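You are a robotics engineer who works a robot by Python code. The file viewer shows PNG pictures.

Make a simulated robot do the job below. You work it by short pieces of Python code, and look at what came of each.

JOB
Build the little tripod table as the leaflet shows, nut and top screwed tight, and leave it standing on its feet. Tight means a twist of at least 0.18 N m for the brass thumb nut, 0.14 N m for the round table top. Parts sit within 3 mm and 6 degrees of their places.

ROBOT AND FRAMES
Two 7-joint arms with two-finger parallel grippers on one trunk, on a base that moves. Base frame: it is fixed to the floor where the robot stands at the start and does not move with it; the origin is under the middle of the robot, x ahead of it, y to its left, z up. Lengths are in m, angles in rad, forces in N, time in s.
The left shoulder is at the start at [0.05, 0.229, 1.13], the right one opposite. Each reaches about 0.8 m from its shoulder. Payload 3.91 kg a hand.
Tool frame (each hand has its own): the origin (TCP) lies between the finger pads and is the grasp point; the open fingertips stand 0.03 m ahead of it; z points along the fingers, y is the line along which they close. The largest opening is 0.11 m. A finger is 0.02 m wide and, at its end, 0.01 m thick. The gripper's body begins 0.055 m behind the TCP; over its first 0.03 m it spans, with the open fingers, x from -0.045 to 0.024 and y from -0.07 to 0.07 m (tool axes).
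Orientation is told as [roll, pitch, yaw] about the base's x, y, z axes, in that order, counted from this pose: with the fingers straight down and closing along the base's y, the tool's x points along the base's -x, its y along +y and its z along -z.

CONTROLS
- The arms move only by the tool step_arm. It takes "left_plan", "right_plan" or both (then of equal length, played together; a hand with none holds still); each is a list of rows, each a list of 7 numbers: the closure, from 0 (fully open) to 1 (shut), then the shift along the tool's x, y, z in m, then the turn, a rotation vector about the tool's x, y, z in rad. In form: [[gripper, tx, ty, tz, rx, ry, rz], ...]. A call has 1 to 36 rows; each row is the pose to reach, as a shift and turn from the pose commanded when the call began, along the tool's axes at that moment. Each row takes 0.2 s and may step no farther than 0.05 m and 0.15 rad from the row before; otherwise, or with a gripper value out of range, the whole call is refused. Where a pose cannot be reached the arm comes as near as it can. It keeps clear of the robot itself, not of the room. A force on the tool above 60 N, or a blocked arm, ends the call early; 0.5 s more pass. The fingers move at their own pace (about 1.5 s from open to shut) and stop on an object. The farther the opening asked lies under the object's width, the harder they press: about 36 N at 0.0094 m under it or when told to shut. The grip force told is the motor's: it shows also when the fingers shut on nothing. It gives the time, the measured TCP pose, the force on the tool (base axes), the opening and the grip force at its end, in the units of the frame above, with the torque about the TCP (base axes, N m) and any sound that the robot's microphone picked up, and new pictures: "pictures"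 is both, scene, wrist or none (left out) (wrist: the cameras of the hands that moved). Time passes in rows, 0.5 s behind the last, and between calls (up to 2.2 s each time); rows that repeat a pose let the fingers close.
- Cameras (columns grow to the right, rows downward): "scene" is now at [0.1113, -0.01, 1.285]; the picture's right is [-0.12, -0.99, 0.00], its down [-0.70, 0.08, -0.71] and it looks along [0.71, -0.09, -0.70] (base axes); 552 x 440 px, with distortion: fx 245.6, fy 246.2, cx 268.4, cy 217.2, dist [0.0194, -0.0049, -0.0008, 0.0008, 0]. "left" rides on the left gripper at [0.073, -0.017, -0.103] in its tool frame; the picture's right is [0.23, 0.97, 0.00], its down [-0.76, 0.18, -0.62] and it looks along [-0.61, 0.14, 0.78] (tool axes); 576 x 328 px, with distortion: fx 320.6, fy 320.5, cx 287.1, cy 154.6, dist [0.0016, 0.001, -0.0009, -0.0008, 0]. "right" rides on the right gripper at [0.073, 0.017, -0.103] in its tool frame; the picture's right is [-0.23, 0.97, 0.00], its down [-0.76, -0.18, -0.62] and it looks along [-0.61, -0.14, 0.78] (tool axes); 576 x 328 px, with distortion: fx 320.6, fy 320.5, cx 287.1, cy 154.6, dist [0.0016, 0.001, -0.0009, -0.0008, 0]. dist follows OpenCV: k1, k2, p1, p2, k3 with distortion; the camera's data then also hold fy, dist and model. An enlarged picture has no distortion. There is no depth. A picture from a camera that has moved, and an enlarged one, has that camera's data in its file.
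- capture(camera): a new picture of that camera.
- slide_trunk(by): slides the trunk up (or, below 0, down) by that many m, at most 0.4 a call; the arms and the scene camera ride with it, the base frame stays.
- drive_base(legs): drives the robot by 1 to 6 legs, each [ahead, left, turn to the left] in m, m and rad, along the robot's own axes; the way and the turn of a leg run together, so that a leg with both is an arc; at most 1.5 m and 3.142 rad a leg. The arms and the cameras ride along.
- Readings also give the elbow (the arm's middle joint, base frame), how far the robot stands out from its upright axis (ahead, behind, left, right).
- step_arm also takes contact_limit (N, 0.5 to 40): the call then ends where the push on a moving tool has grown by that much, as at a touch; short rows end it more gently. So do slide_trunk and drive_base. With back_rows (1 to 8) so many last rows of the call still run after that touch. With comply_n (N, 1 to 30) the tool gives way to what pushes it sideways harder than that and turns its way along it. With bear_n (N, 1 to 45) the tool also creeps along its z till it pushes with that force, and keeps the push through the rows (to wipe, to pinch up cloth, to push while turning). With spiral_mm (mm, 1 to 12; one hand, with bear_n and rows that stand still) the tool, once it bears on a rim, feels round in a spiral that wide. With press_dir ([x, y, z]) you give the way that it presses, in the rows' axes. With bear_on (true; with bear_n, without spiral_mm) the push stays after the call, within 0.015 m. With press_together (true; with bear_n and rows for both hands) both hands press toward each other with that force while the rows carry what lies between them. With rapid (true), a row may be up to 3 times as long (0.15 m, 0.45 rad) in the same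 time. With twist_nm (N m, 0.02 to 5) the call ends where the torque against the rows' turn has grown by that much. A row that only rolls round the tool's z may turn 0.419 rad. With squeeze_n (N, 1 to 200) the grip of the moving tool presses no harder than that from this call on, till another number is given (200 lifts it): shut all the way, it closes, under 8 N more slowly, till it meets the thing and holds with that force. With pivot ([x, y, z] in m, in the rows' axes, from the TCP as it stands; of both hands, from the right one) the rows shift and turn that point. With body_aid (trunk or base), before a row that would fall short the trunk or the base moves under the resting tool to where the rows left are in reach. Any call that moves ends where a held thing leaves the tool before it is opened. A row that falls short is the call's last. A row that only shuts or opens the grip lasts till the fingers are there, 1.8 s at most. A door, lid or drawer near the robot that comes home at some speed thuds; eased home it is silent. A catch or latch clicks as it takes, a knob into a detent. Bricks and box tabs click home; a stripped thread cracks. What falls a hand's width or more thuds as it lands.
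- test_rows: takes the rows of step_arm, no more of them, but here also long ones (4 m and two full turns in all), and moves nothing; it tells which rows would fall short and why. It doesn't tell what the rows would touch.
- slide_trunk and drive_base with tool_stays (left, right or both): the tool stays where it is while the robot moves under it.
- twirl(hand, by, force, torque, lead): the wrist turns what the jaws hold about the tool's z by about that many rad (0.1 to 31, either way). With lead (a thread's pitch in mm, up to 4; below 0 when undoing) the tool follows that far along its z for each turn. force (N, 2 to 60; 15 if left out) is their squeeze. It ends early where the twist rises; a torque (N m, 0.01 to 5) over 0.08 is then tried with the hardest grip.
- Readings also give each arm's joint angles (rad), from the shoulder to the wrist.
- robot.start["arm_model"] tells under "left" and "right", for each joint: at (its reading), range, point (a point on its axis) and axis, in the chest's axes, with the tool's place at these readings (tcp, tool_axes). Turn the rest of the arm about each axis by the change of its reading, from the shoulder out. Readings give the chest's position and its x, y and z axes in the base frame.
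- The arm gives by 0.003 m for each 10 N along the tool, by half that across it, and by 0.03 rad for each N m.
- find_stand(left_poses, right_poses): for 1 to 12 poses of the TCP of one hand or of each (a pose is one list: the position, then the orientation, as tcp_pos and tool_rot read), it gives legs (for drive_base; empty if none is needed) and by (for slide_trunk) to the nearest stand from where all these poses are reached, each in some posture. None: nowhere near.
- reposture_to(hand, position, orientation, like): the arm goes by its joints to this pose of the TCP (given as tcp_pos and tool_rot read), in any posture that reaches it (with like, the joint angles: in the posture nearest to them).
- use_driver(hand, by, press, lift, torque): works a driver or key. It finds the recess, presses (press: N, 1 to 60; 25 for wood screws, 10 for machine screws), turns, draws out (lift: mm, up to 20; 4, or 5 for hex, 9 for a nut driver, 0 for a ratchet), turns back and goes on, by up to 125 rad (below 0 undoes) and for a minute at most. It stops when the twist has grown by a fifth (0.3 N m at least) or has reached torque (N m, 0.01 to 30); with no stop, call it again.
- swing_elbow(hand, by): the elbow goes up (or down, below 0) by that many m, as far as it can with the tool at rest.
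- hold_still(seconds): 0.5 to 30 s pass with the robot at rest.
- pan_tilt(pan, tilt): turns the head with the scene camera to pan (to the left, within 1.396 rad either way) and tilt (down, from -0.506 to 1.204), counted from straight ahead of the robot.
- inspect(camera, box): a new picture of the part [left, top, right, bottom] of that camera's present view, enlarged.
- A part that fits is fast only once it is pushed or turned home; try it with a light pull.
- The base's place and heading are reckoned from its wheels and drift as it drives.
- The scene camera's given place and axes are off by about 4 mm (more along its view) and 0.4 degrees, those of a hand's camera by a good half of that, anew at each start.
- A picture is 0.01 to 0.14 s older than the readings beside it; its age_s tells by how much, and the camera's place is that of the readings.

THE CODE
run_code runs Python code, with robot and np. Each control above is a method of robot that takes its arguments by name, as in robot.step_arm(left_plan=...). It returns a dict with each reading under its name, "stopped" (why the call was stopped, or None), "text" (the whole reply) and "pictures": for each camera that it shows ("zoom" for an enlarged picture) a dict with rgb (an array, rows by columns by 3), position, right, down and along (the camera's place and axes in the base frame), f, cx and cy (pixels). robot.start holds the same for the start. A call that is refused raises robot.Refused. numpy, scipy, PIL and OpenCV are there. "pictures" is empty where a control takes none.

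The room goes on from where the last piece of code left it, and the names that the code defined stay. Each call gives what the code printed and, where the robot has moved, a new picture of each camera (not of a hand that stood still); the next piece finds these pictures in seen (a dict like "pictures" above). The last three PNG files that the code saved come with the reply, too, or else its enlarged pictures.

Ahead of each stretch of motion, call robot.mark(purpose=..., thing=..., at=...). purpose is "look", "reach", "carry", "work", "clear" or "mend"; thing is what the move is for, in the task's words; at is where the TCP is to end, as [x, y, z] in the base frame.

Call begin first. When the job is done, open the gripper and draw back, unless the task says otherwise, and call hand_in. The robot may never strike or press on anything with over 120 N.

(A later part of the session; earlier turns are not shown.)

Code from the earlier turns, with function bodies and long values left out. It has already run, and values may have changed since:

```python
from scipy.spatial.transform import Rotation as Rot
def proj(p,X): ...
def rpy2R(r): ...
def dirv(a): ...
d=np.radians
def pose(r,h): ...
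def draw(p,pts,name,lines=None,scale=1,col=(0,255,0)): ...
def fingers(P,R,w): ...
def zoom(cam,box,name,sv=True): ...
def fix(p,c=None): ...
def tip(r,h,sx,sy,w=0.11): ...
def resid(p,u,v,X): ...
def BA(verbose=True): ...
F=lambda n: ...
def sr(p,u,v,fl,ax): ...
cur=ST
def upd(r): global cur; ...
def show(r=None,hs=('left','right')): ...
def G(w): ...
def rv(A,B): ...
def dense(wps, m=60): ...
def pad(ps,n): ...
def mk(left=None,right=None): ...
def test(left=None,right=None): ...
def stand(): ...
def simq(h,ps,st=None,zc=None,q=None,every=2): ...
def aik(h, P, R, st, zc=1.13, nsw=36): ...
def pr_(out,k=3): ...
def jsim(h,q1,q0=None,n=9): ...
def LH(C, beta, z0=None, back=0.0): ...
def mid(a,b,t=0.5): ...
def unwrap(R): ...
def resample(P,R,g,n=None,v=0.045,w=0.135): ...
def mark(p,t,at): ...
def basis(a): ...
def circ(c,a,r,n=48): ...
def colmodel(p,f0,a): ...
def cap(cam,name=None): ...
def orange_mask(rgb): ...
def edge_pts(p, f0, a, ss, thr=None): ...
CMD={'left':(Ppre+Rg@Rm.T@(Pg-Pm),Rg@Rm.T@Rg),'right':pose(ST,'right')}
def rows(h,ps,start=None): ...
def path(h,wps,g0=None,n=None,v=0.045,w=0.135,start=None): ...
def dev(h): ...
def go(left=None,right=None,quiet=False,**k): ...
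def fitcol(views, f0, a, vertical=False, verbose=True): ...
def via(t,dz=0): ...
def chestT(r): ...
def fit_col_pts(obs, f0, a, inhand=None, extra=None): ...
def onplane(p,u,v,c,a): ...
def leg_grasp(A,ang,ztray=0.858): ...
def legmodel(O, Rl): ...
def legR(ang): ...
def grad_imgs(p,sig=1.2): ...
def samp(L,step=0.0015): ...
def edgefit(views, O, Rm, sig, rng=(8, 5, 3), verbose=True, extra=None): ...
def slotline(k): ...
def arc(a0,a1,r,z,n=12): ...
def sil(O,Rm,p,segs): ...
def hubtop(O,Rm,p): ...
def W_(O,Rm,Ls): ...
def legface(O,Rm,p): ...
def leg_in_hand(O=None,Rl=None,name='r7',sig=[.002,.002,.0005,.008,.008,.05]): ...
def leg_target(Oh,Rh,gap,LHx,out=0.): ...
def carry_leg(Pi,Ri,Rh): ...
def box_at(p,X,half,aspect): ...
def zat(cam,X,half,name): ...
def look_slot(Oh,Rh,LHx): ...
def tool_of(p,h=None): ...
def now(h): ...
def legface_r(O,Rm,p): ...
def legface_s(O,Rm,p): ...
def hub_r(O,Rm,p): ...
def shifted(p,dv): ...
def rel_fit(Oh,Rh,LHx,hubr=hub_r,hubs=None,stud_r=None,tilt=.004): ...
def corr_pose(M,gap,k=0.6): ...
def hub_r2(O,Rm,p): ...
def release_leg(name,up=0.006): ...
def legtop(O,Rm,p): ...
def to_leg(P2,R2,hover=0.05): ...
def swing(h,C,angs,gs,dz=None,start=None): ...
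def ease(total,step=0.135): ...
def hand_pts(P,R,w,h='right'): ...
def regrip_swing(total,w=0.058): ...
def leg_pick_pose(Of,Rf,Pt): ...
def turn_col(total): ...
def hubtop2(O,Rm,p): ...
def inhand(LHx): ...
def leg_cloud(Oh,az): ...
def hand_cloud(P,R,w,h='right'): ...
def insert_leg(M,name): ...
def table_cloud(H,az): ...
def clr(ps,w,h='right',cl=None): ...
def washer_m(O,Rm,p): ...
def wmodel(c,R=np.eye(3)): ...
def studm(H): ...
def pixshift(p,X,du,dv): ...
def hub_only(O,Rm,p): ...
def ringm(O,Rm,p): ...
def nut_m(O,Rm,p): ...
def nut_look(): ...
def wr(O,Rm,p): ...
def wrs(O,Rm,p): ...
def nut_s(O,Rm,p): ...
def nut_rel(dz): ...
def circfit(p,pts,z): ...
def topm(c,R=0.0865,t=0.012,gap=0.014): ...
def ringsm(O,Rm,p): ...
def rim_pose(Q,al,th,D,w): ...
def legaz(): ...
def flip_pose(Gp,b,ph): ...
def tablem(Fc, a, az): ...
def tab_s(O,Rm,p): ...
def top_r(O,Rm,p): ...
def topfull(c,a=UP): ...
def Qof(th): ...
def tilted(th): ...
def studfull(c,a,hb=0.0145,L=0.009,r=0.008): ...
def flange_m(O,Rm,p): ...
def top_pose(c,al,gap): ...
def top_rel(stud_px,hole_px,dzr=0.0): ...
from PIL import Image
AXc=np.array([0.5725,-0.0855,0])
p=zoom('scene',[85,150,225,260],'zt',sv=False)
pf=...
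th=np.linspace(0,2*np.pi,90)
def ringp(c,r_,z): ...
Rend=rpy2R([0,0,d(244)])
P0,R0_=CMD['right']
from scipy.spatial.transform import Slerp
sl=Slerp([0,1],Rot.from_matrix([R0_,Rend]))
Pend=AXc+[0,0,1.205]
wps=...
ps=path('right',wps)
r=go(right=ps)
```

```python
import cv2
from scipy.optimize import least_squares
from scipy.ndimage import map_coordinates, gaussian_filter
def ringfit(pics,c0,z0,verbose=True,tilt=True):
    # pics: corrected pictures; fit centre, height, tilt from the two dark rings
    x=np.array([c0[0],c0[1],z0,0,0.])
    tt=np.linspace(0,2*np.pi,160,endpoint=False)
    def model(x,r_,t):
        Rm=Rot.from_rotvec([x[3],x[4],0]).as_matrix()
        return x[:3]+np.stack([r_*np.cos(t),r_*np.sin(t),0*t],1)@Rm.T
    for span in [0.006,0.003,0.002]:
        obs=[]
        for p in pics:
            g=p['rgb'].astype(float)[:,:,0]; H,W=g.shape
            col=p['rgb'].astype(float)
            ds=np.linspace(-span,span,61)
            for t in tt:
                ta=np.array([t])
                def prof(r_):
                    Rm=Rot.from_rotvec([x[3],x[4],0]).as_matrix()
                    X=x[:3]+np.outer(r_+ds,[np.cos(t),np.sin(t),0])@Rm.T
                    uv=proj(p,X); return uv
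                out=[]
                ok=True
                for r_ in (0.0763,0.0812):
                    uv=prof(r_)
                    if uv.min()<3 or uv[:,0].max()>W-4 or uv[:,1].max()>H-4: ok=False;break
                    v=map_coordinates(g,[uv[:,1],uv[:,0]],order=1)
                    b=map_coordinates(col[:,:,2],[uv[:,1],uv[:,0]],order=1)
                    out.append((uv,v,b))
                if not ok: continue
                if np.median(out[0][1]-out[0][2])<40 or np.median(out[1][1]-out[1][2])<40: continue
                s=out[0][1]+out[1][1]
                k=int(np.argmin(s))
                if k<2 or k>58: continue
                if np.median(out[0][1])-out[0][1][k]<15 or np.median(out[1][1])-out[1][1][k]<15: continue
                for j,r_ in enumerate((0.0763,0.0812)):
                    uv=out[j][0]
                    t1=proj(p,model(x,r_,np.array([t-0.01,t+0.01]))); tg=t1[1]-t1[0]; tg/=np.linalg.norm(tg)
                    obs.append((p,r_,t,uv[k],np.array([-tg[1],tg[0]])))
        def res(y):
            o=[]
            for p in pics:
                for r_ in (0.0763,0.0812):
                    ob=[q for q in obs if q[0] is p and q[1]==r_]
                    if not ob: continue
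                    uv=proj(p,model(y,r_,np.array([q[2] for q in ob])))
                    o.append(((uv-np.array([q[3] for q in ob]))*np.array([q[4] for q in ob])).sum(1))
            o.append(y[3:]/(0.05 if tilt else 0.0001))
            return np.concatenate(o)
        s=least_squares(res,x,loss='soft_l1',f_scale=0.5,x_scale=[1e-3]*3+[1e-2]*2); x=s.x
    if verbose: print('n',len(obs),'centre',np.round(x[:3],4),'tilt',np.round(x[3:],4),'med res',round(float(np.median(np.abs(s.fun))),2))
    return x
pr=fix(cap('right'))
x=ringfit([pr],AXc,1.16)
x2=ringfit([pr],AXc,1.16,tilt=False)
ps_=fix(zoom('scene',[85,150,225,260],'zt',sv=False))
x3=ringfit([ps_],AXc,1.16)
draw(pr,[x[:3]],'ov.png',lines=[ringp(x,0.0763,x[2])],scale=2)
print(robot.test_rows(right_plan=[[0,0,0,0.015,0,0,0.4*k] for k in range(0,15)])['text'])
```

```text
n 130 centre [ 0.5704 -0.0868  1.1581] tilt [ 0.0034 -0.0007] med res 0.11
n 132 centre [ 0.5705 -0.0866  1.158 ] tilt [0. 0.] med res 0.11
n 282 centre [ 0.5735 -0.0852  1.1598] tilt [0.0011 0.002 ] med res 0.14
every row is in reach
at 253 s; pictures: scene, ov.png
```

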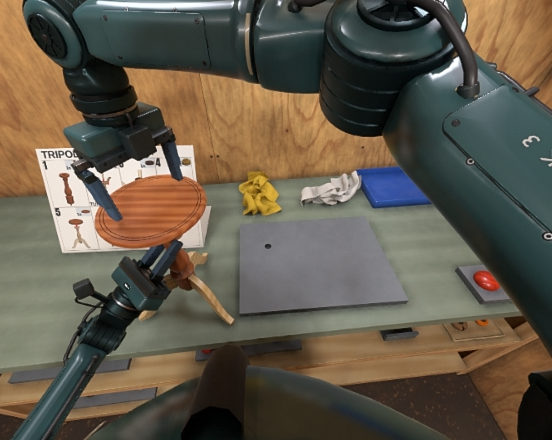

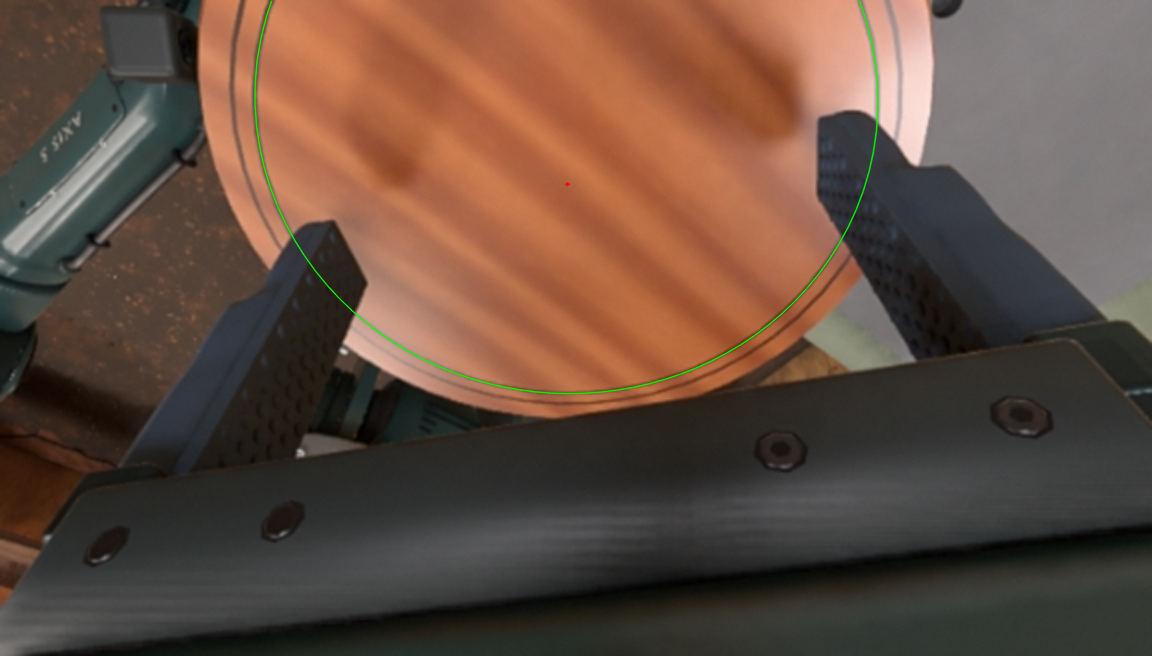

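```python
P0,R0_=CMD['right']
Pc=P0+np.array([-0.0026,0.0009,0])
mark('work','round table top',Pc+[0,0,-0.019])
ps=[(Pc+[0,0,-0.008],R0_,0.0),(Pc+[0,0,-0.015],R0_,0.0)]+[(Pc+[0,0,-0.015-0.003*k],R0_,0.0) for k in range(1,4)]
r=go(right=ps,contact_limit=3)
print(CMD['right'][0])
touched=r['stopped'] is not None
print(touched, r['stopped'])
```

```text
t 255.0 stopped: stopped in row 4 (right hand): the force on the tool changed by as much as was asked; the commanded pose now lies on the row's line, as far along as the tool got
right [ 0.5697 -0.0842  1.1927] [ 0.     0.004 -2.024] F [-0.2, -1.0, 1.2] T [0.04, 0.01, -0.02] w 0.1103 g 0.1 
   q [1.937, -0.278, -1.766, 0.958, 2.028, -1.538, -2.817] el [0.5129, -0.3804, 1.3825]
right joints allow a turn about the tool's z of: [3.316, -0.175] | trunk travel left (down, up): [-0.5, 0.003] | robot x, y, heading: [0.1641, -0.3422, 0.248] | stands out: [0.539, 0.295, 0.422, 0.295] | chest position: [0.1681, -0.3411, 1.2801] | stopped in row 4 (right hand): the force on the tool changed by as much as was asked; the commanded pose now lies on the row's line, as far along as the tool got
dev right [0. 0. 0.] [0. 0. 0.]
[ 0.5697 -0.0842  1.1927]
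True stopped in row 4 (right hand): the force on the tool changed by as much as was asked; the commanded pose now lies on the row's line, as far along as the tool got
at 255 s; pictures: scene, right
```

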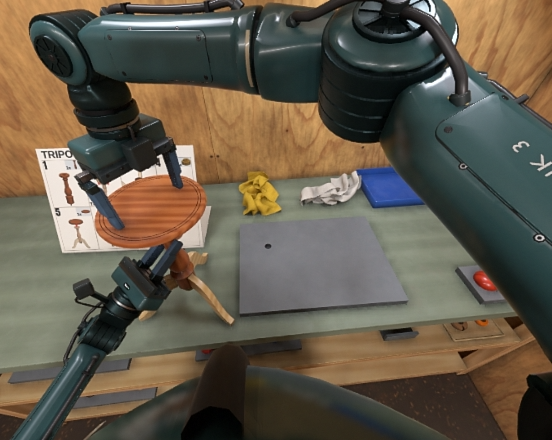

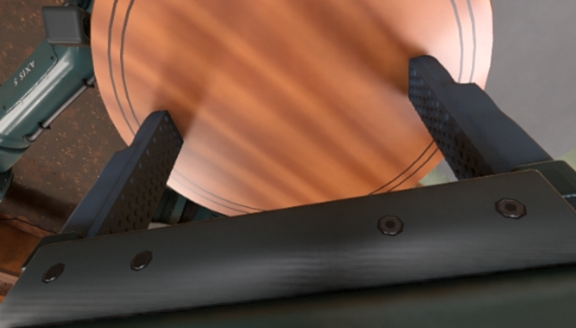

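```python
def ctool(tilt=True):
    c=robot.capture(camera='right'); pr=dict(c['pictures']['right']); pr['cam']='right'
    pr=fix(cap('right'))
    Pm,Rm=pose(cur,'right')
    x=ringfit([pr],Pm,Pm[2]-0.033,tilt=tilt)
    print('centre in tool frame (mm)',np.round(Rm.T@(x[:3]-Pm)*1000,1),'top normal in tool',np.round(Rm.T@Rot.from_rotvec([x[3],x[4],0]).apply([0,0,1]),4))
    return x,pr
x,pr=ctool()
sc0=fix(zoom('scene',[85,150,225,260],'zt',sv=False)); ringfit([sc0],AXc,1.16)
```

```text
n 74 centre [ 0.5699 -0.0882  1.1582] tilt [ 0.0021 -0.0006] med res 0.15
centre in tool frame (mm) [-3.6  2.  34.5] top normal in tool [ 0.0018  0.0004 -1.    ]
n 272 centre [ 0.5734 -0.0852  1.1598] tilt [0.0009 0.0021] med res 0.13
at 255 s; pictures: 343_zoom.png
```

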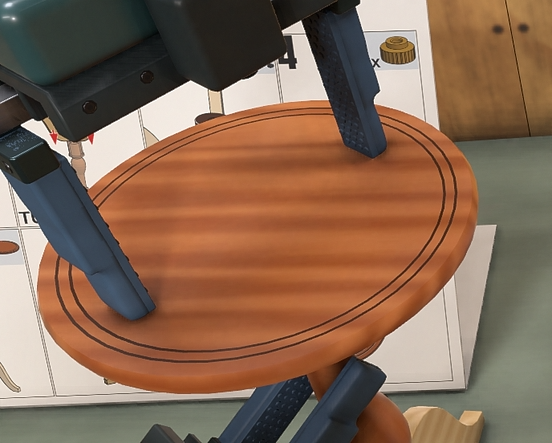

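```python
Pm,Rm=pose(cur,'right')
cs=np.array([0.5734,-0.0852,1.1598])
def tips(c,Rm,w=0.1103):
    L=[]
    for s in (1,-1):
        q=np.array([[-0.01,s*w/2,0],[0.01,s*w/2,0],[0.01,s*(w/2+0.01),0],[-0.01,s*(w/2+0.01),0],[-0.01,s*w/2,0]])
        L.append(c+q@Rm.T)
        L.append(c+np.array([[0.01,s*w/2,0],[0.01,s*w/2,-0.04]])@Rm.T); L.append(c+np.array([[-0.01,s*w/2,0],[-0.01,s*w/2,-0.04]])@Rm.T)
    return L
pz=fix(zoom('scene',[90,160,200,248],'zt',sv=False))
draw(pz,[cs],'ov.png',lines=tips(cs,Rm)+[ringp(cs,0.0763,cs[2])],scale=2.5)
pr=fix(cap('right'))
draw(pr,[x[:3]],'ov2.png',lines=tips(Pm+Rm@np.array([0,0,0.03]),Rm)+[ringp(x,0.0763,x[2])],scale=2.5)
```

```text
at 255 s; pictures: ov.png, ov2.png
```

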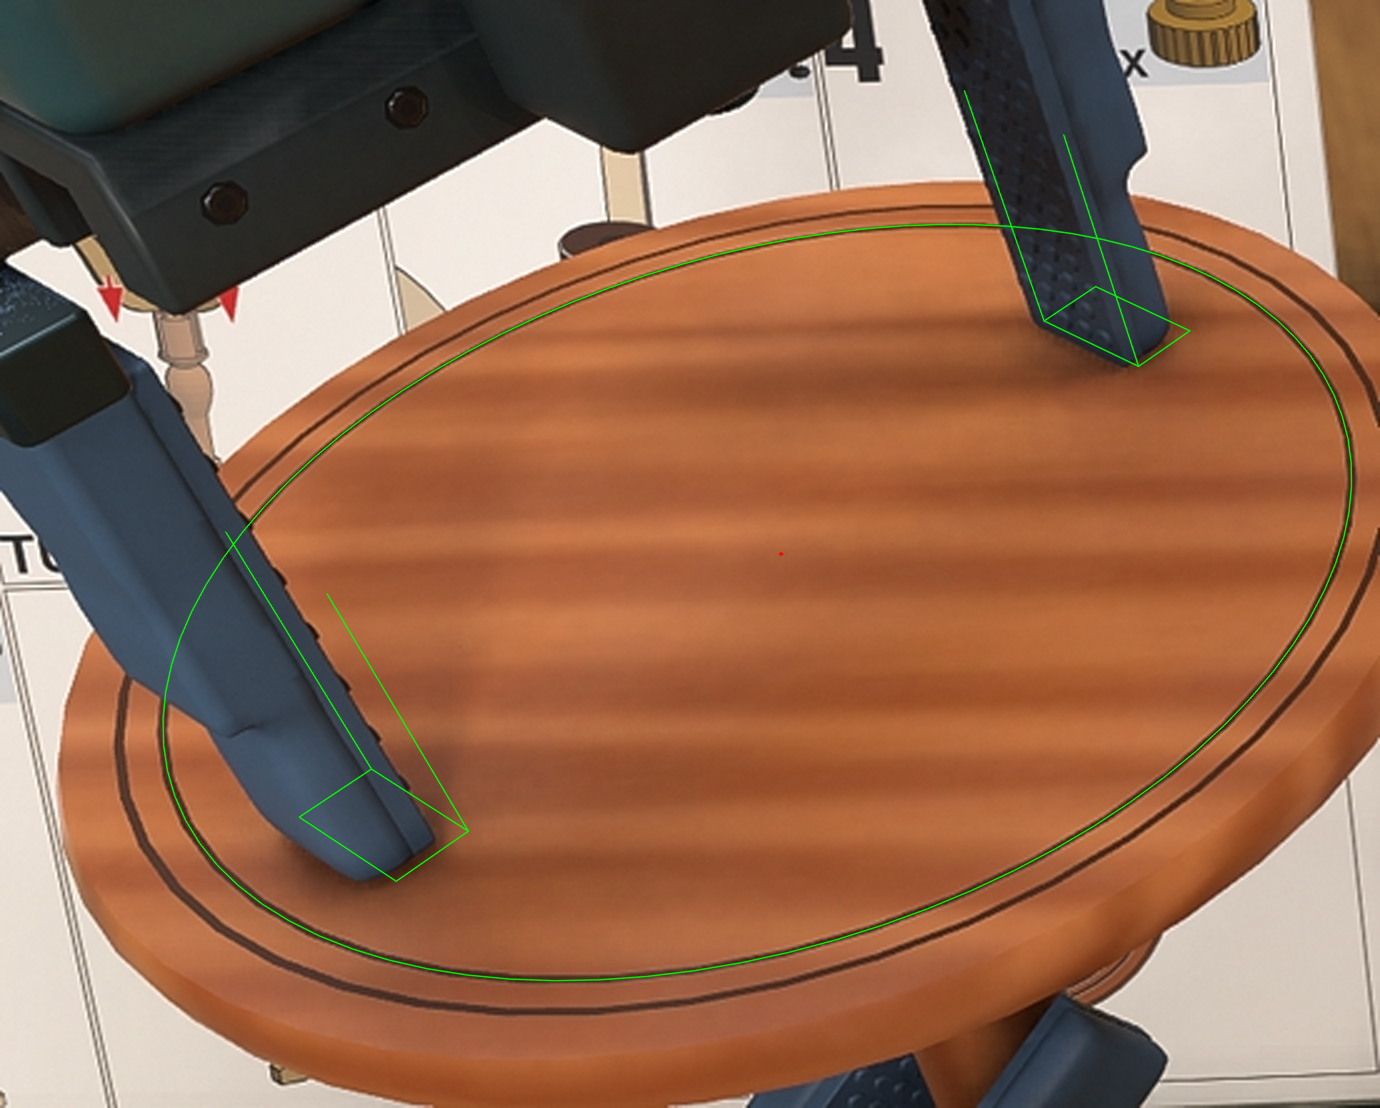

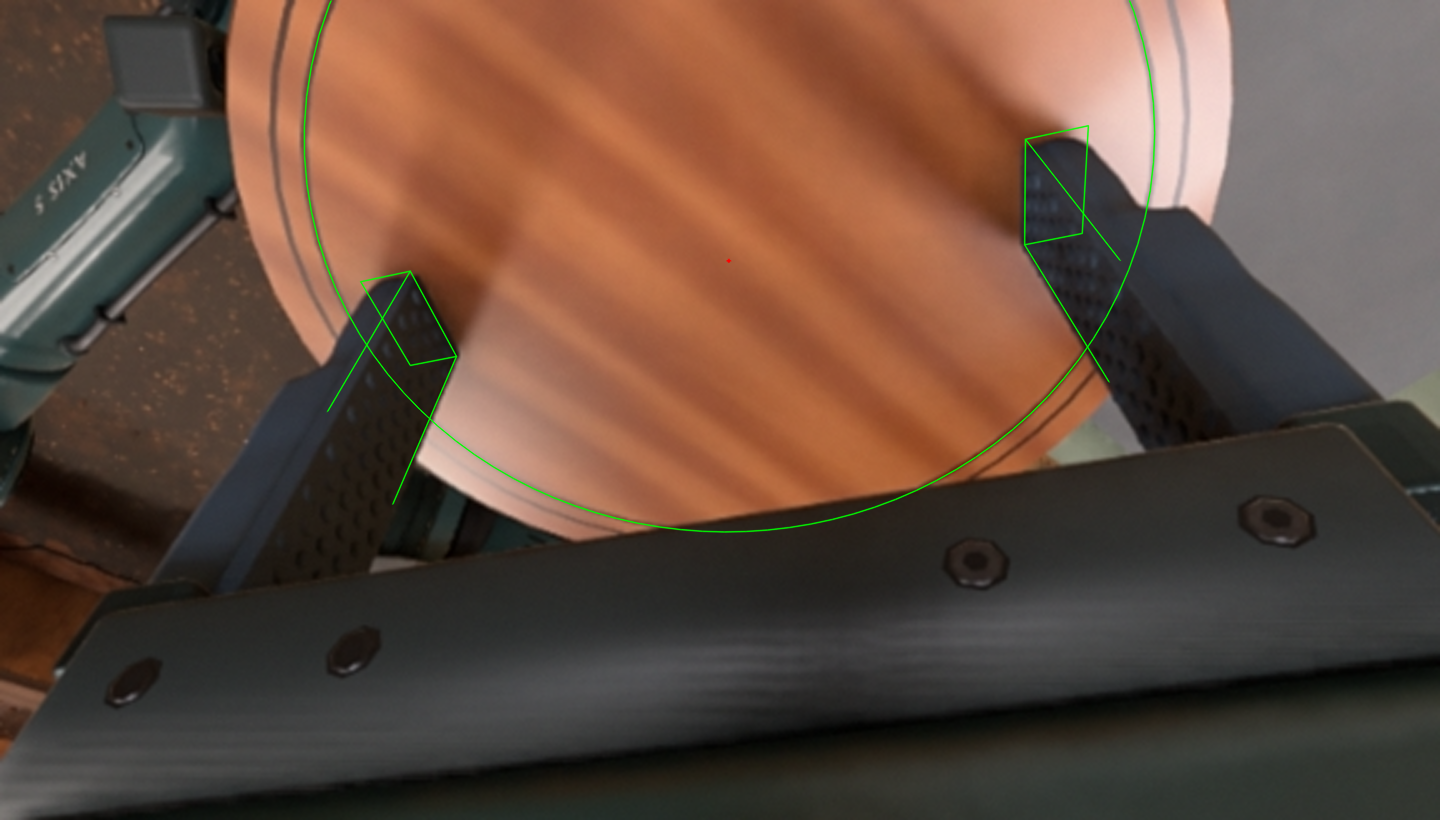

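```python
def stroke(incs,shift=(0,0,0),bear=7,tw=0.15,pre=2):
    rows=[[0.0,*shift,0,0,0]]*pre+[[0.0,*shift,0,0,float(a_)] for a_ in np.cumsum(incs)]
    r=robot.step_arm(right_plan=rows,bear_n=bear,twist_nm=tw)
    upd(r); CMD['right']=pose(r,'right'); print(r['text'])
    return r
mark('work','round table top',[0.5715,-0.0862,1.189])
r=stroke([0.15,0.3]+[0.41]*12+[0.25],shift=(-0.0012,0.0023,0))
x,pr=ctool()
sc1=fix(zoom('scene',[85,150,225,260],'zt',sv=False)); ringfit([sc1],AXc,1.158)
```

```text
time_s: 259.2
left_tcp_pos: [0.5589, -0.0796, 1.0505]
left_tool_rot: [3.12, 1.057, -0.603]
left_wrist_force: [0.7, 0.3, -5.9]
left_ft_torque: [0.03, 0.04, 0.05]
left_width: 0.0239
left_grasp_force: 35.9
left_joint angles: [-0.087, 0.436, -0.257, 1.702, -0.291, 0.782, -2.314]
left_elbow: [0.1236, 0.0162, 0.9957]
right_tcp_pos: [0.5708, -0.0877, 1.1898]
right_tool_rot: [-0.001, -0.001, -1.359]
right_wrist_force: [-1.1, -0.2, 5.8]
right_ft_torque: [-0.07, 0.38, 0.0]
right_width: 0.1103
right_grasp_force: 0.1
right_joint angles: [2.082, -0.319, -2.021, 0.965, 2.325, -1.408, 2.712]
right_elbow: [0.4928, -0.376, 1.4139]
right joints allow a turn about the tool's z of: [0.349, -5.76]
trunk travel left (down, up): [-0.5, 0.003]
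robot x, y, heading: [0.1641, -0.3422, 0.248]
stands out: [0.524, 0.295, 0.422, 0.295]
chest position: [0.1679, -0.3412, 1.2801]
chest axes: [[0.9692, 0.2463, 0.0001], [-0.2463, 0.9692, -0.0001], [-0.0001, 0.0001, 1.0]]
head pan, tilt: [-0.12, 0.778]
n 120 centre [ 0.572  -0.088   1.1555] tilt [-0.001  -0.0036] med res 0.12
centre in tool frame (mm) [-0.6  1.1 34.3] top normal in tool [ 0.0007 -0.0043 -1.    ]
n 270 centre [ 0.5728 -0.0849  1.1572] tilt [-0.0007  0.0003] med res 0.15
at 259 s; pictures: scene, right, 349_zoom.png
```

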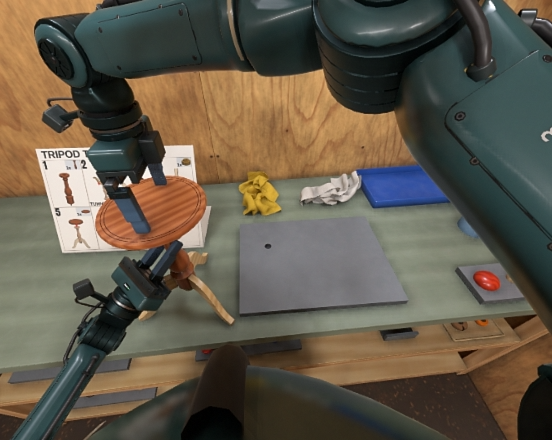

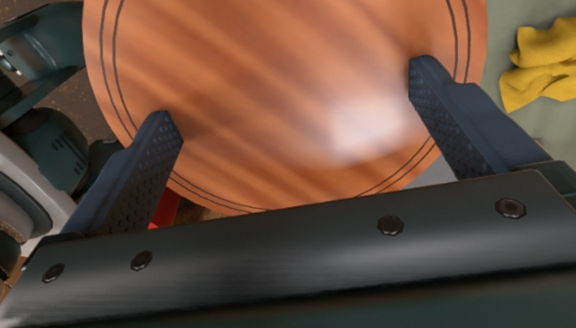

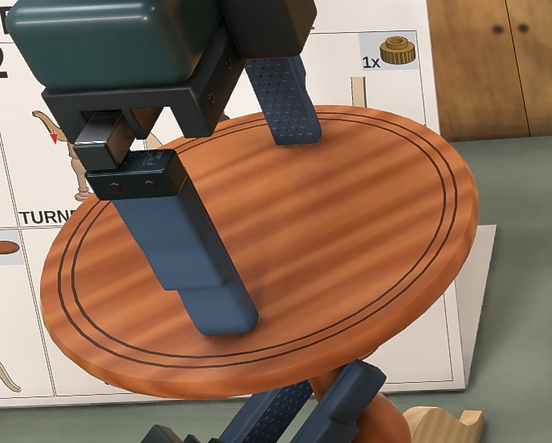

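```python
pl=fix(cap('left'))
print(proj(pl,np.array([[0.5715,-0.087,1.126]])))
Image.fromarray(pl['rgb']).resize((1152,656)).save('l0.png')
u,v=proj(pl,np.array([[0.5715,-0.087,1.128]]))[0]
pz=zoom('left',[max(u-90,0),max(v-51,0),u+90,max(v-51,0)+102],'zl',sv=False)
Image.fromarray(pz['rgb']).resize((1152,656)).save('l1.png')
```

```text
[[321.3223 -49.4981]]
at 259 s; pictures: l0.png, l1.png
```

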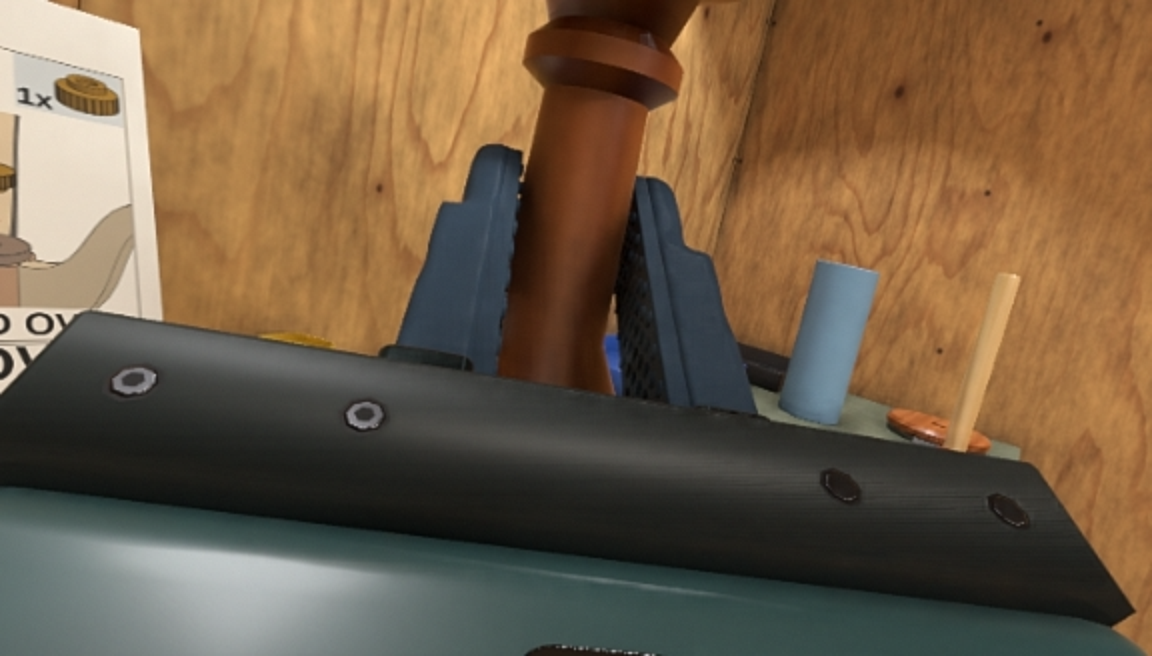

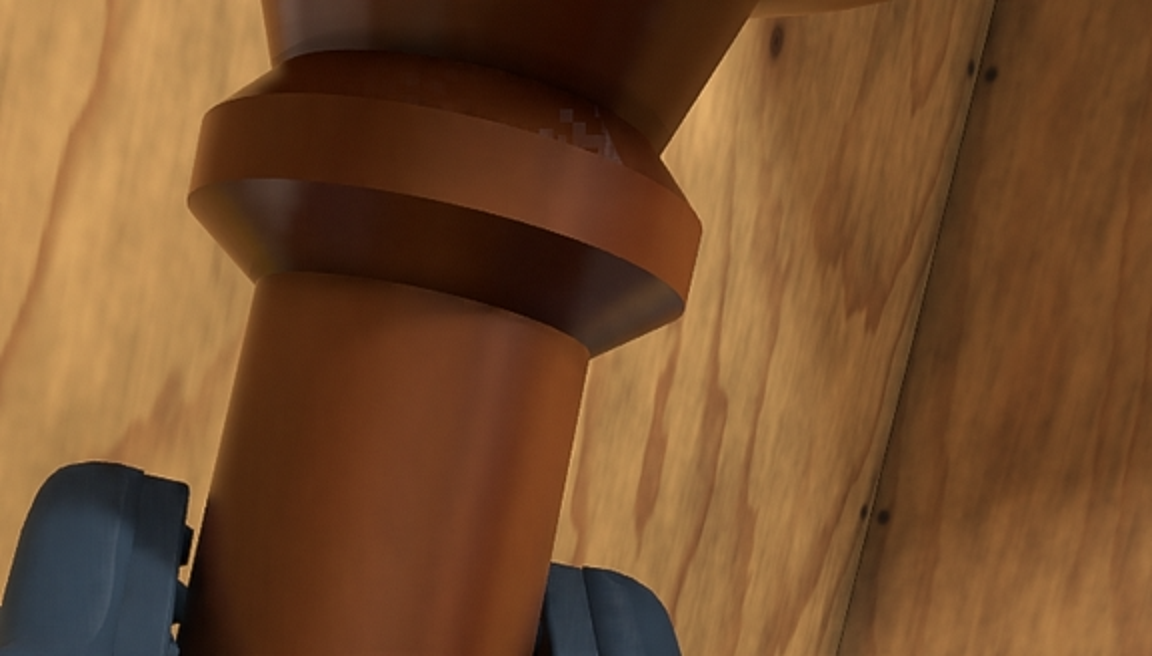

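```python
def back(total,lift=0.007,tilt=(0,0,0),shiftw=(0,0,0),down=0.003):
    P0,R0_=CMD['right']
    tt_=R0_.T@np.array(tilt,float); sh=R0_.T@np.array(shiftw,float)
    Rt=Rot.from_rotvec(tt_)
    n=int(np.ceil((total-0.14-0.14)/0.41)); inc=(total-0.28)/n
    angs=[0,0.14]+list(0.14+inc*np.arange(1,n+1))+[total]
    zs=[-lift*0.8]+[-lift]*(n+1)+[-lift+down]
    rows=[]
    for k,(a_,z_) in enumerate(zip(angs,zs)):
        rvv=(Rt*Rot.from_rotvec([0,0,-a_])).as_rotvec()
        s_=sh if k else sh*0
        rows.append([0.0,float(s_[0]),float(s_[1]),float(z_),*map(float,rvv)])
    r=robot.step_arm(right_plan=rows); upd(r); CMD['right']=pose(r,'right'); show(r,('right',))
    return r
mark('work','round table top',[0.571,-0.087,1.187])
r=back(5.55,tilt=(0,0.005,0))
assert r['stopped'] is None
r=stroke([0.15,0.3]+[0.41]*12+[0.25],pre=3)
x,pr=ctool()
sc2=fix(zoom('scene',[85,150,225,260],'zt',sv=False)); ringfit([sc2],AXc,1.155)
```

```text
t 262.7 stopped: None
right [ 0.5719 -0.0866  1.1907] [ 0.001 -0.001 -2.092] F [-0.2, -1.0, 0.2] T [-0.01, 0.0, 0.02] w 0.1103 g 0.1 
   q [1.806, -0.265, -1.559, 0.951, 1.787, -1.663, -2.714] el [0.5249, -0.3806, 1.3507]
right joints allow a turn about the tool's z of: [5.76, -0.175] | trunk travel left (down, up): [-0.5, 0.003] | robot x, y, heading: [0.1641, -0.3422, 0.248] | stands out: [0.544, 0.295, 0.422, 0.295] | chest position: [0.1682, -0.3409, 1.2795]
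time_s: 267.2
left_tcp_pos: [0.559, -0.0798, 1.0506]
left_tool_rot: [3.119, 1.058, -0.607]
left_wrist_force: [0.7, 0.0, -6.0]
left_ft_torque: [0.04, 0.04, 0.02]
left_width: 0.0239
left_grasp_force: 36.1
left_joint angles: [-0.087, 0.438, -0.258, 1.703, -0.291, 0.778, -2.313]
left_elbow: [0.1236, 0.0162, 0.9957]
right_tcp_pos: [0.5716, -0.0869, 1.1865]
right_tool_rot: [0.0, 0.001, -1.43]
right_wrist_force: [-1.0, -0.4, 5.8]
right_ft_torque: [-0.07, -0.01, -0.01]
right_width: 0.1103
right_grasp_force: 0.1
right_joint angles: [1.791, -0.26, -1.545, 0.962, 1.766, -1.667, 2.915]
right_elbow: [0.5242, -0.384, 1.3441]
right joints allow a turn about the tool's z of: [0.0, -5.934]
trunk travel left (down, up): [-0.5, 0.003]
robot x, y, heading: [0.1641, -0.3422, 0.248]
stands out: [0.525, 0.295, 0.422, 0.295]
chest position: [0.168, -0.3411, 1.2795]
chest axes: [[0.9692, 0.2463, 0.0], [-0.2463, 0.9692, 0.0001], [0.0, -0.0001, 1.0]]
head pan, tilt: [-0.12, 0.778]
n 114 centre [ 0.5726 -0.0891  1.154 ] tilt [ 0.0007 -0.    ] med res 0.12
centre in tool frame (mm) [-2.3  0.6 32.4] top normal in tool [ 0.0003 -0.0001 -1.    ]
n 272 centre [ 0.5734 -0.0852  1.1549] tilt [-0.0003  0.0031] med res 0.13
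at 267 s; pictures: scene, right, 357_zoom.png
```

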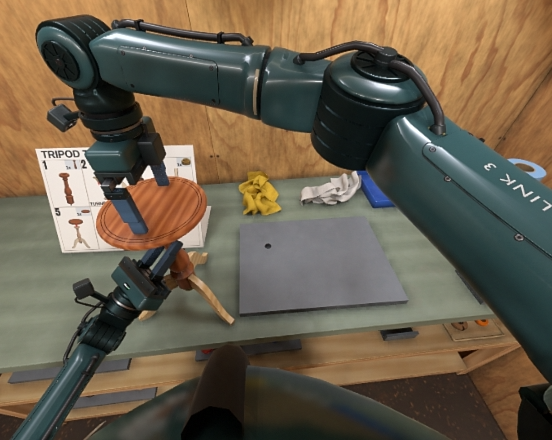

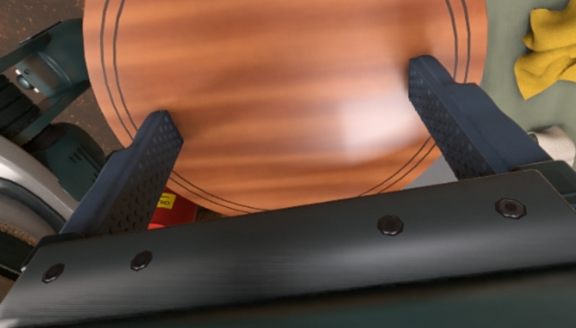

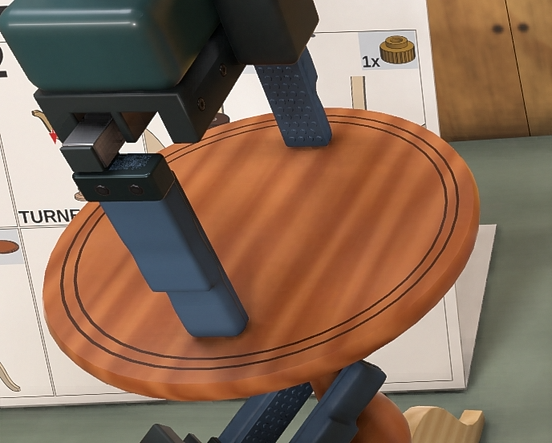

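```python
mark('work','round table top',[0.5716,-0.087,1.185])
r=back(5.6)
assert r['stopped'] is None
r=stroke([0.15,0.3]+[0.41]*5+[0.28,0.18]+[0.12]*22,pre=3,bear=6.5,tw=0.2)
print(r['stopped'])
x,pr=ctool()
sc3=fix(zoom('scene',[85,150,225,260],'zt',sv=False)); ringfit([sc3],AXc,1.153)
```

```text
t 270.8 stopped: None
right [ 0.5732 -0.0874  1.1871] [ 0.001 -0.001 -2.108] F [0.2, 0.0, -0.1] T [0.0, -0.03, 0.01] w 0.1103 g 0.1 
   q [1.703, -0.267, -1.412, 0.963, 1.607, -1.747, -2.683] el [0.5306, -0.3794, 1.3234]
right joints allow a turn about the tool's z of: [5.76, -0.175] | trunk travel left (down, up): [-0.5, 0.003] | robot x, y, heading: [0.1641, -0.3422, 0.248] | stands out: [0.545, 0.295, 0.421, 0.295] | chest position: [0.1666, -0.3403, 1.2837]
time_s: 278.5
left_tcp_pos: [0.5591, -0.0798, 1.0505]
left_tool_rot: [3.122, 1.057, -0.605]
left_wrist_force: [1.7, -0.5, -5.0]
left_ft_torque: [0.07, 0.08, -0.02]
left_width: 0.0239
left_grasp_force: 36.0
left_joint angles: [-0.086, 0.435, -0.258, 1.691, -0.293, 0.791, -2.318]
left_elbow: [0.1233, 0.0143, 0.9969]
right_tcp_pos: [0.5717, -0.0875, 1.1843]
right_tool_rot: [-0.002, 0.001, -1.431]
right_wrist_force: [-1.5, -0.3, 7.0]
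right_ft_torque: [0.03, -0.15, 0.01]
right_width: 0.1103
right_grasp_force: 0.1
right_joint angles: [1.531, -0.312, -1.136, 0.969, 1.278, -1.913, 2.904]
right_elbow: [0.5217, -0.3697, 1.2793]
right joints allow a turn about the tool's z of: [0.0, -5.934]
trunk travel left (down, up): [-0.5, 0.003]
robot x, y, heading: [0.1641, -0.3422, 0.248]
stands out: [0.525, 0.295, 0.421, 0.295]
chest position: [0.1663, -0.3405, 1.2838]
chest axes: [[0.9692, 0.2463, 0.0001], [-0.2463, 0.9692, 0.0], [-0.0001, -0.0001, 1.0]]
head pan, tilt: [-0.12, 0.778]
None
n 114 centre [ 0.5718 -0.0884  1.1518] tilt [-0.0025  0.0046] med res 0.12
centre in tool frame (mm) [-1.   0.  32.5] top normal in tool [ 0.0029  0.0029 -1.    ]
n 270 centre [ 0.5733 -0.0852  1.1524] tilt [0.0003 0.0027] med res 0.15
at 279 s; pictures: scene, 363_zoom.png
```

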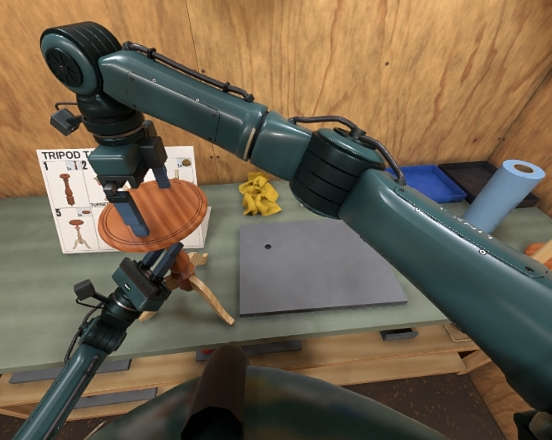

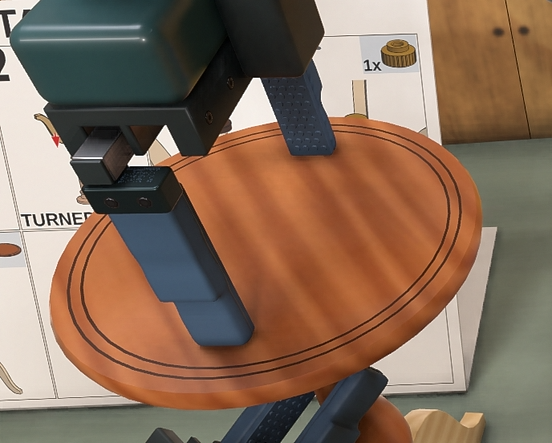

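```python
mark('work','round table top',[0.5716,-0.087,1.184])
r=back(3.7)
assert r['stopped'] is None
r=stroke([0.08]+[0.12]*30,pre=3,bear=6.5,tw=0.2)
print(r['stopped'])
x,pr=ctool()
sc4=fix(zoom('scene',[85,150,225,260],'zt',sv=False)); ringfit([sc4],AXc,1.152)
```

```text
t 281.3 stopped: None
right [ 0.5731 -0.0867  1.1859] [ 0.005 -0.001  2.275] F [0.0, 0.1, 0.1] T [0.01, 0.01, -0.01] w 0.1103 g 0.0 
   q [1.677, -0.278, -1.353, 0.949, 1.55, -1.785, -0.791] el [0.5293, -0.3798, 1.3114]
right joints allow a turn about the tool's z of: [3.665, -2.094] | trunk travel left (down, up): [-0.5, 0.003] | robot x, y, heading: [0.1641, -0.3422, 0.248] | stands out: [0.524, 0.295, 0.422, 0.295] | chest position: [0.1673, -0.3392, 1.2779]
time_s: 285.2
left_tcp_pos: [0.5586, -0.0797, 1.0509]
left_tool_rot: [3.124, 1.059, -0.606]
left_wrist_force: [0.9, 0.1, -4.5]
left_ft_torque: [0.01, 0.01, -0.01]
left_width: 0.0239
left_grasp_force: 36.2
left_joint angles: [-0.087, 0.442, -0.257, 1.709, -0.295, 0.78, -2.307]
left_elbow: [0.1241, 0.0122, 0.9949]
right_tcp_pos: [0.5721, -0.0875, 1.185]
right_tool_rot: [0.001, -0.001, 0.935]
right_wrist_force: [0.8, -0.7, 0.4]
right_ft_torque: [0.01, 0.03, 0.03]
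right_width: 0.1103
right_grasp_force: 0.0
right_joint angles: [1.639, -0.284, -1.297, 0.958, 1.475, -1.817, 0.552]
right_elbow: [0.5264, -0.3779, 1.3027]
right joints allow a turn about the tool's z of: [2.443, -3.491]
trunk travel left (down, up): [-0.498, 0.005]
robot x, y, heading: [0.1641, -0.3422, 0.248]
stands out: [0.509, 0.295, 0.423, 0.295]
chest position: [0.1674, -0.3392, 1.2779]
chest axes: [[0.9692, 0.2463, -0.0003], [-0.2463, 0.9692, 0.0], [0.0002, 0.0001, 1.0]]
head pan, tilt: [-0.12, 0.778]
stopped in row 15 (right hand): the torque grew by the amount asked; the commanded pose is now the measured one
stopped in row 15 (right hand): the torque grew by the amount asked; the commanded pose is now the measured one
n 116 centre [ 0.5716 -0.0858  1.1515] tilt [ 0.0011 -0.0003] med res 0.14
centre in tool frame (mm) [-1.   1.3 33.5] top normal in tool [ 0.0001  0.0006 -1.    ]
n 276 centre [ 0.5727 -0.085   1.1523] tilt [-0.0005  0.0009] med res 0.13
at 285 s; pictures: scene, right, 369_zoom.png
```

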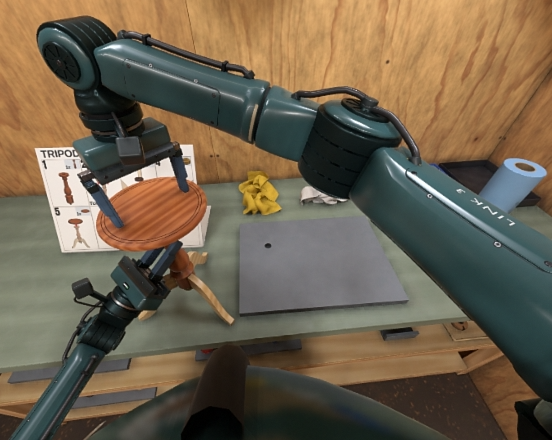

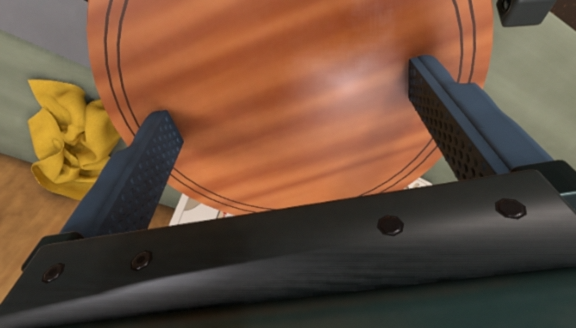

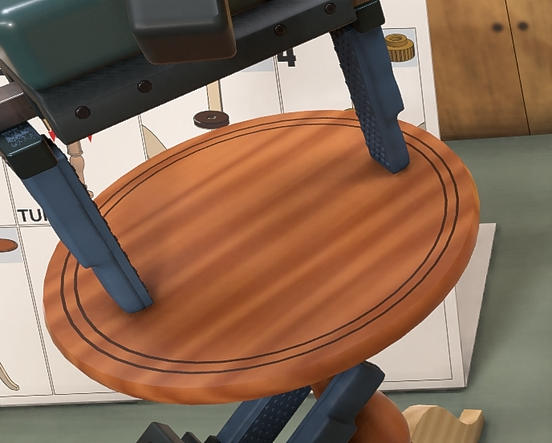

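```python
def rect(p,c,n=200,R_=0.072):
    g=np.linspace(-R_,R_,n); X,Y=np.meshgrid(g,g)
    P=np.stack([c[0]-Y.ravel(),c[1]-X.ravel(),c[2]+0*X.ravel()],1)
    uv=proj(p,P).astype(np.float32).reshape(n,n,2)
    im=cv2.remap(p['rgb'],uv[:,:,0],uv[:,:,1],cv2.INTER_LINEAR)
    m=(X**2+Y**2<0.068**2)&(im[:,:,0].astype(int)-im[:,:,2]>60)
    return im,m
def grain(p,c):
    im,m=rect(p,c); m=cv2.erode(m.astype(np.uint8),np.ones((15,15)))>0
    g=np.log(im[:,:,1].astype(float)+5); g=gaussian_filter(g,1.5)
    gy,gx=np.gradient(g); 
    a_=0.5*np.arctan2(2*(gx*gy)[m].sum(),(gx*gx-gy*gy)[m].sum())
    return np.degrees(a_),im
ims=[]
for p,z in [(sc0,1.1598),(sc1,1.1572),(sc2,1.1549),(sc3,1.1524),(sc4,1.1523)]:
    a_,im=grain(p,[0.573,-0.085,z]); print(round(a_,1)); ims.append(im)
Image.fromarray(np.hstack(ims)).save('gr.png')
pz=fix(zoom('scene',[120,230,260,342],'zl',sv=False)); legs_before=pz
Image.fromarray(pz['rgb']).resize((1104,880)).save('lg.png')
```

```text
82.6
41.7
0.6
-43.4
29.2
at 285 s; pictures: gr.png, lg.png
```

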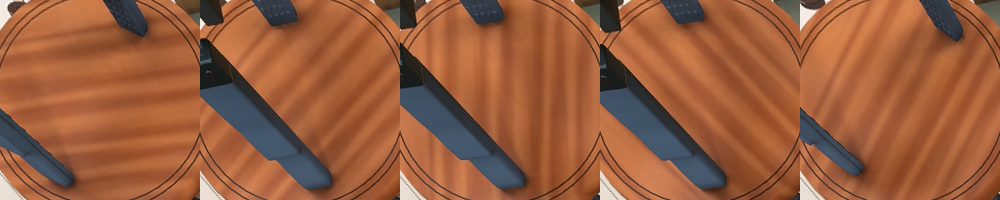

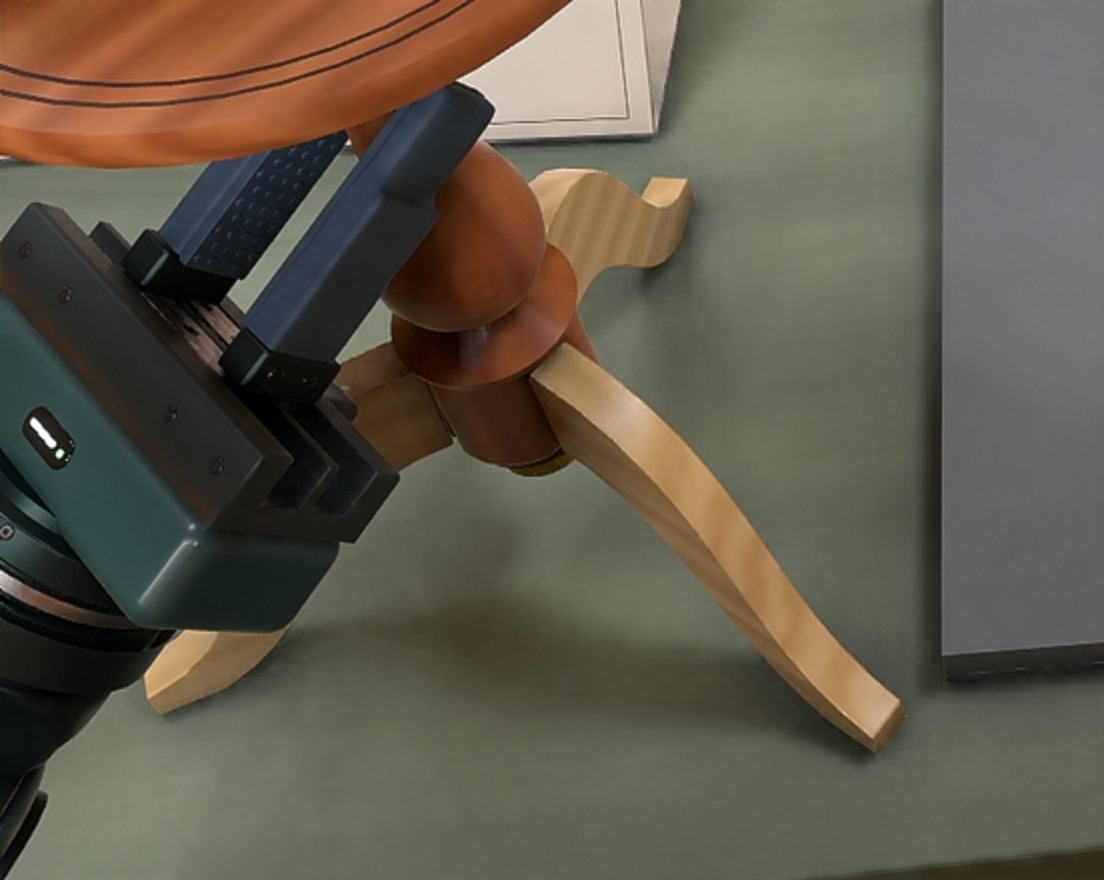

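```python
mark('work','round table top',[0.572,-0.0875,1.184])
y0=cur['right_tool_rot'][2]
r=stroke([0.025]*16,pre=3,bear=7.5,tw=0.22)
print(r['stopped'],'hand turned',y0-cur['right_tool_rot'][2])
sc5=fix(zoom('scene',[85,150,225,260],'zt',sv=False)); ringfit([sc5],AXc,1.152)
print(grain(sc4,[0.573,-0.085,1.1523])[0],grain(sc5,[0.573,-0.085,1.1523])[0])
pz=fix(zoom('scene',[120,230,260,342],'zl',sv=False))
Image.fromarray(pz['rgb']).resize((1104,880)).save('lg.png')
```

```text
time_s: 287.5
left_tcp_pos: [0.5584, -0.0795, 1.0509]
left_tool_rot: [3.126, 1.059, -0.608]
left_wrist_force: [1.0, 0.4, -3.7]
left_ft_torque: [0.01, 0.05, 0.03]
left_width: 0.0239
left_grasp_force: 35.5
left_joint angles: [-0.086, 0.445, -0.257, 1.709, -0.295, 0.782, -2.304]
left_elbow: [0.1249, 0.0212, 0.9953]
right_tcp_pos: [0.5716, -0.0878, 1.185]
right_tool_rot: [-0.002, -0.002, 0.879]
right_wrist_force: [-0.5, 0.1, 0.2]
right_ft_torque: [0.01, 0.04, 0.01]
right_width: 0.1103
right_grasp_force: 0.0
right_joint angles: [1.635, -0.283, -1.292, 0.965, 1.47, -1.819, 0.613]
right_elbow: [0.5275, -0.3764, 1.3017]
right joints allow a turn about the tool's z of: [2.443, -3.491]
trunk travel left (down, up): [-0.498, 0.005]
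robot x, y, heading: [0.1641, -0.3422, 0.248]
stands out: [0.507, 0.295, 0.424, 0.295]
chest position: [0.1674, -0.3392, 1.2778]
chest axes: [[0.9692, 0.2463, -0.0003], [-0.2463, 0.9692, 0.0], [0.0002, 0.0001, 1.0]]
head pan, tilt: [-0.12, 0.778]
stopped in row 7 (right hand): the torque grew by the amount asked; the commanded pose is now the measured one
stopped in row 7 (right hand): the torque grew by the amount asked; the commanded pose is now the measured one hand turned 0.05600000000000005
n 276 centre [ 0.5723 -0.085   1.1522] tilt [ 0.     -0.0004] med res 0.13
29.19568500602789 32.55370448168997
at 287 s; pictures: scene, right, lg.png
```

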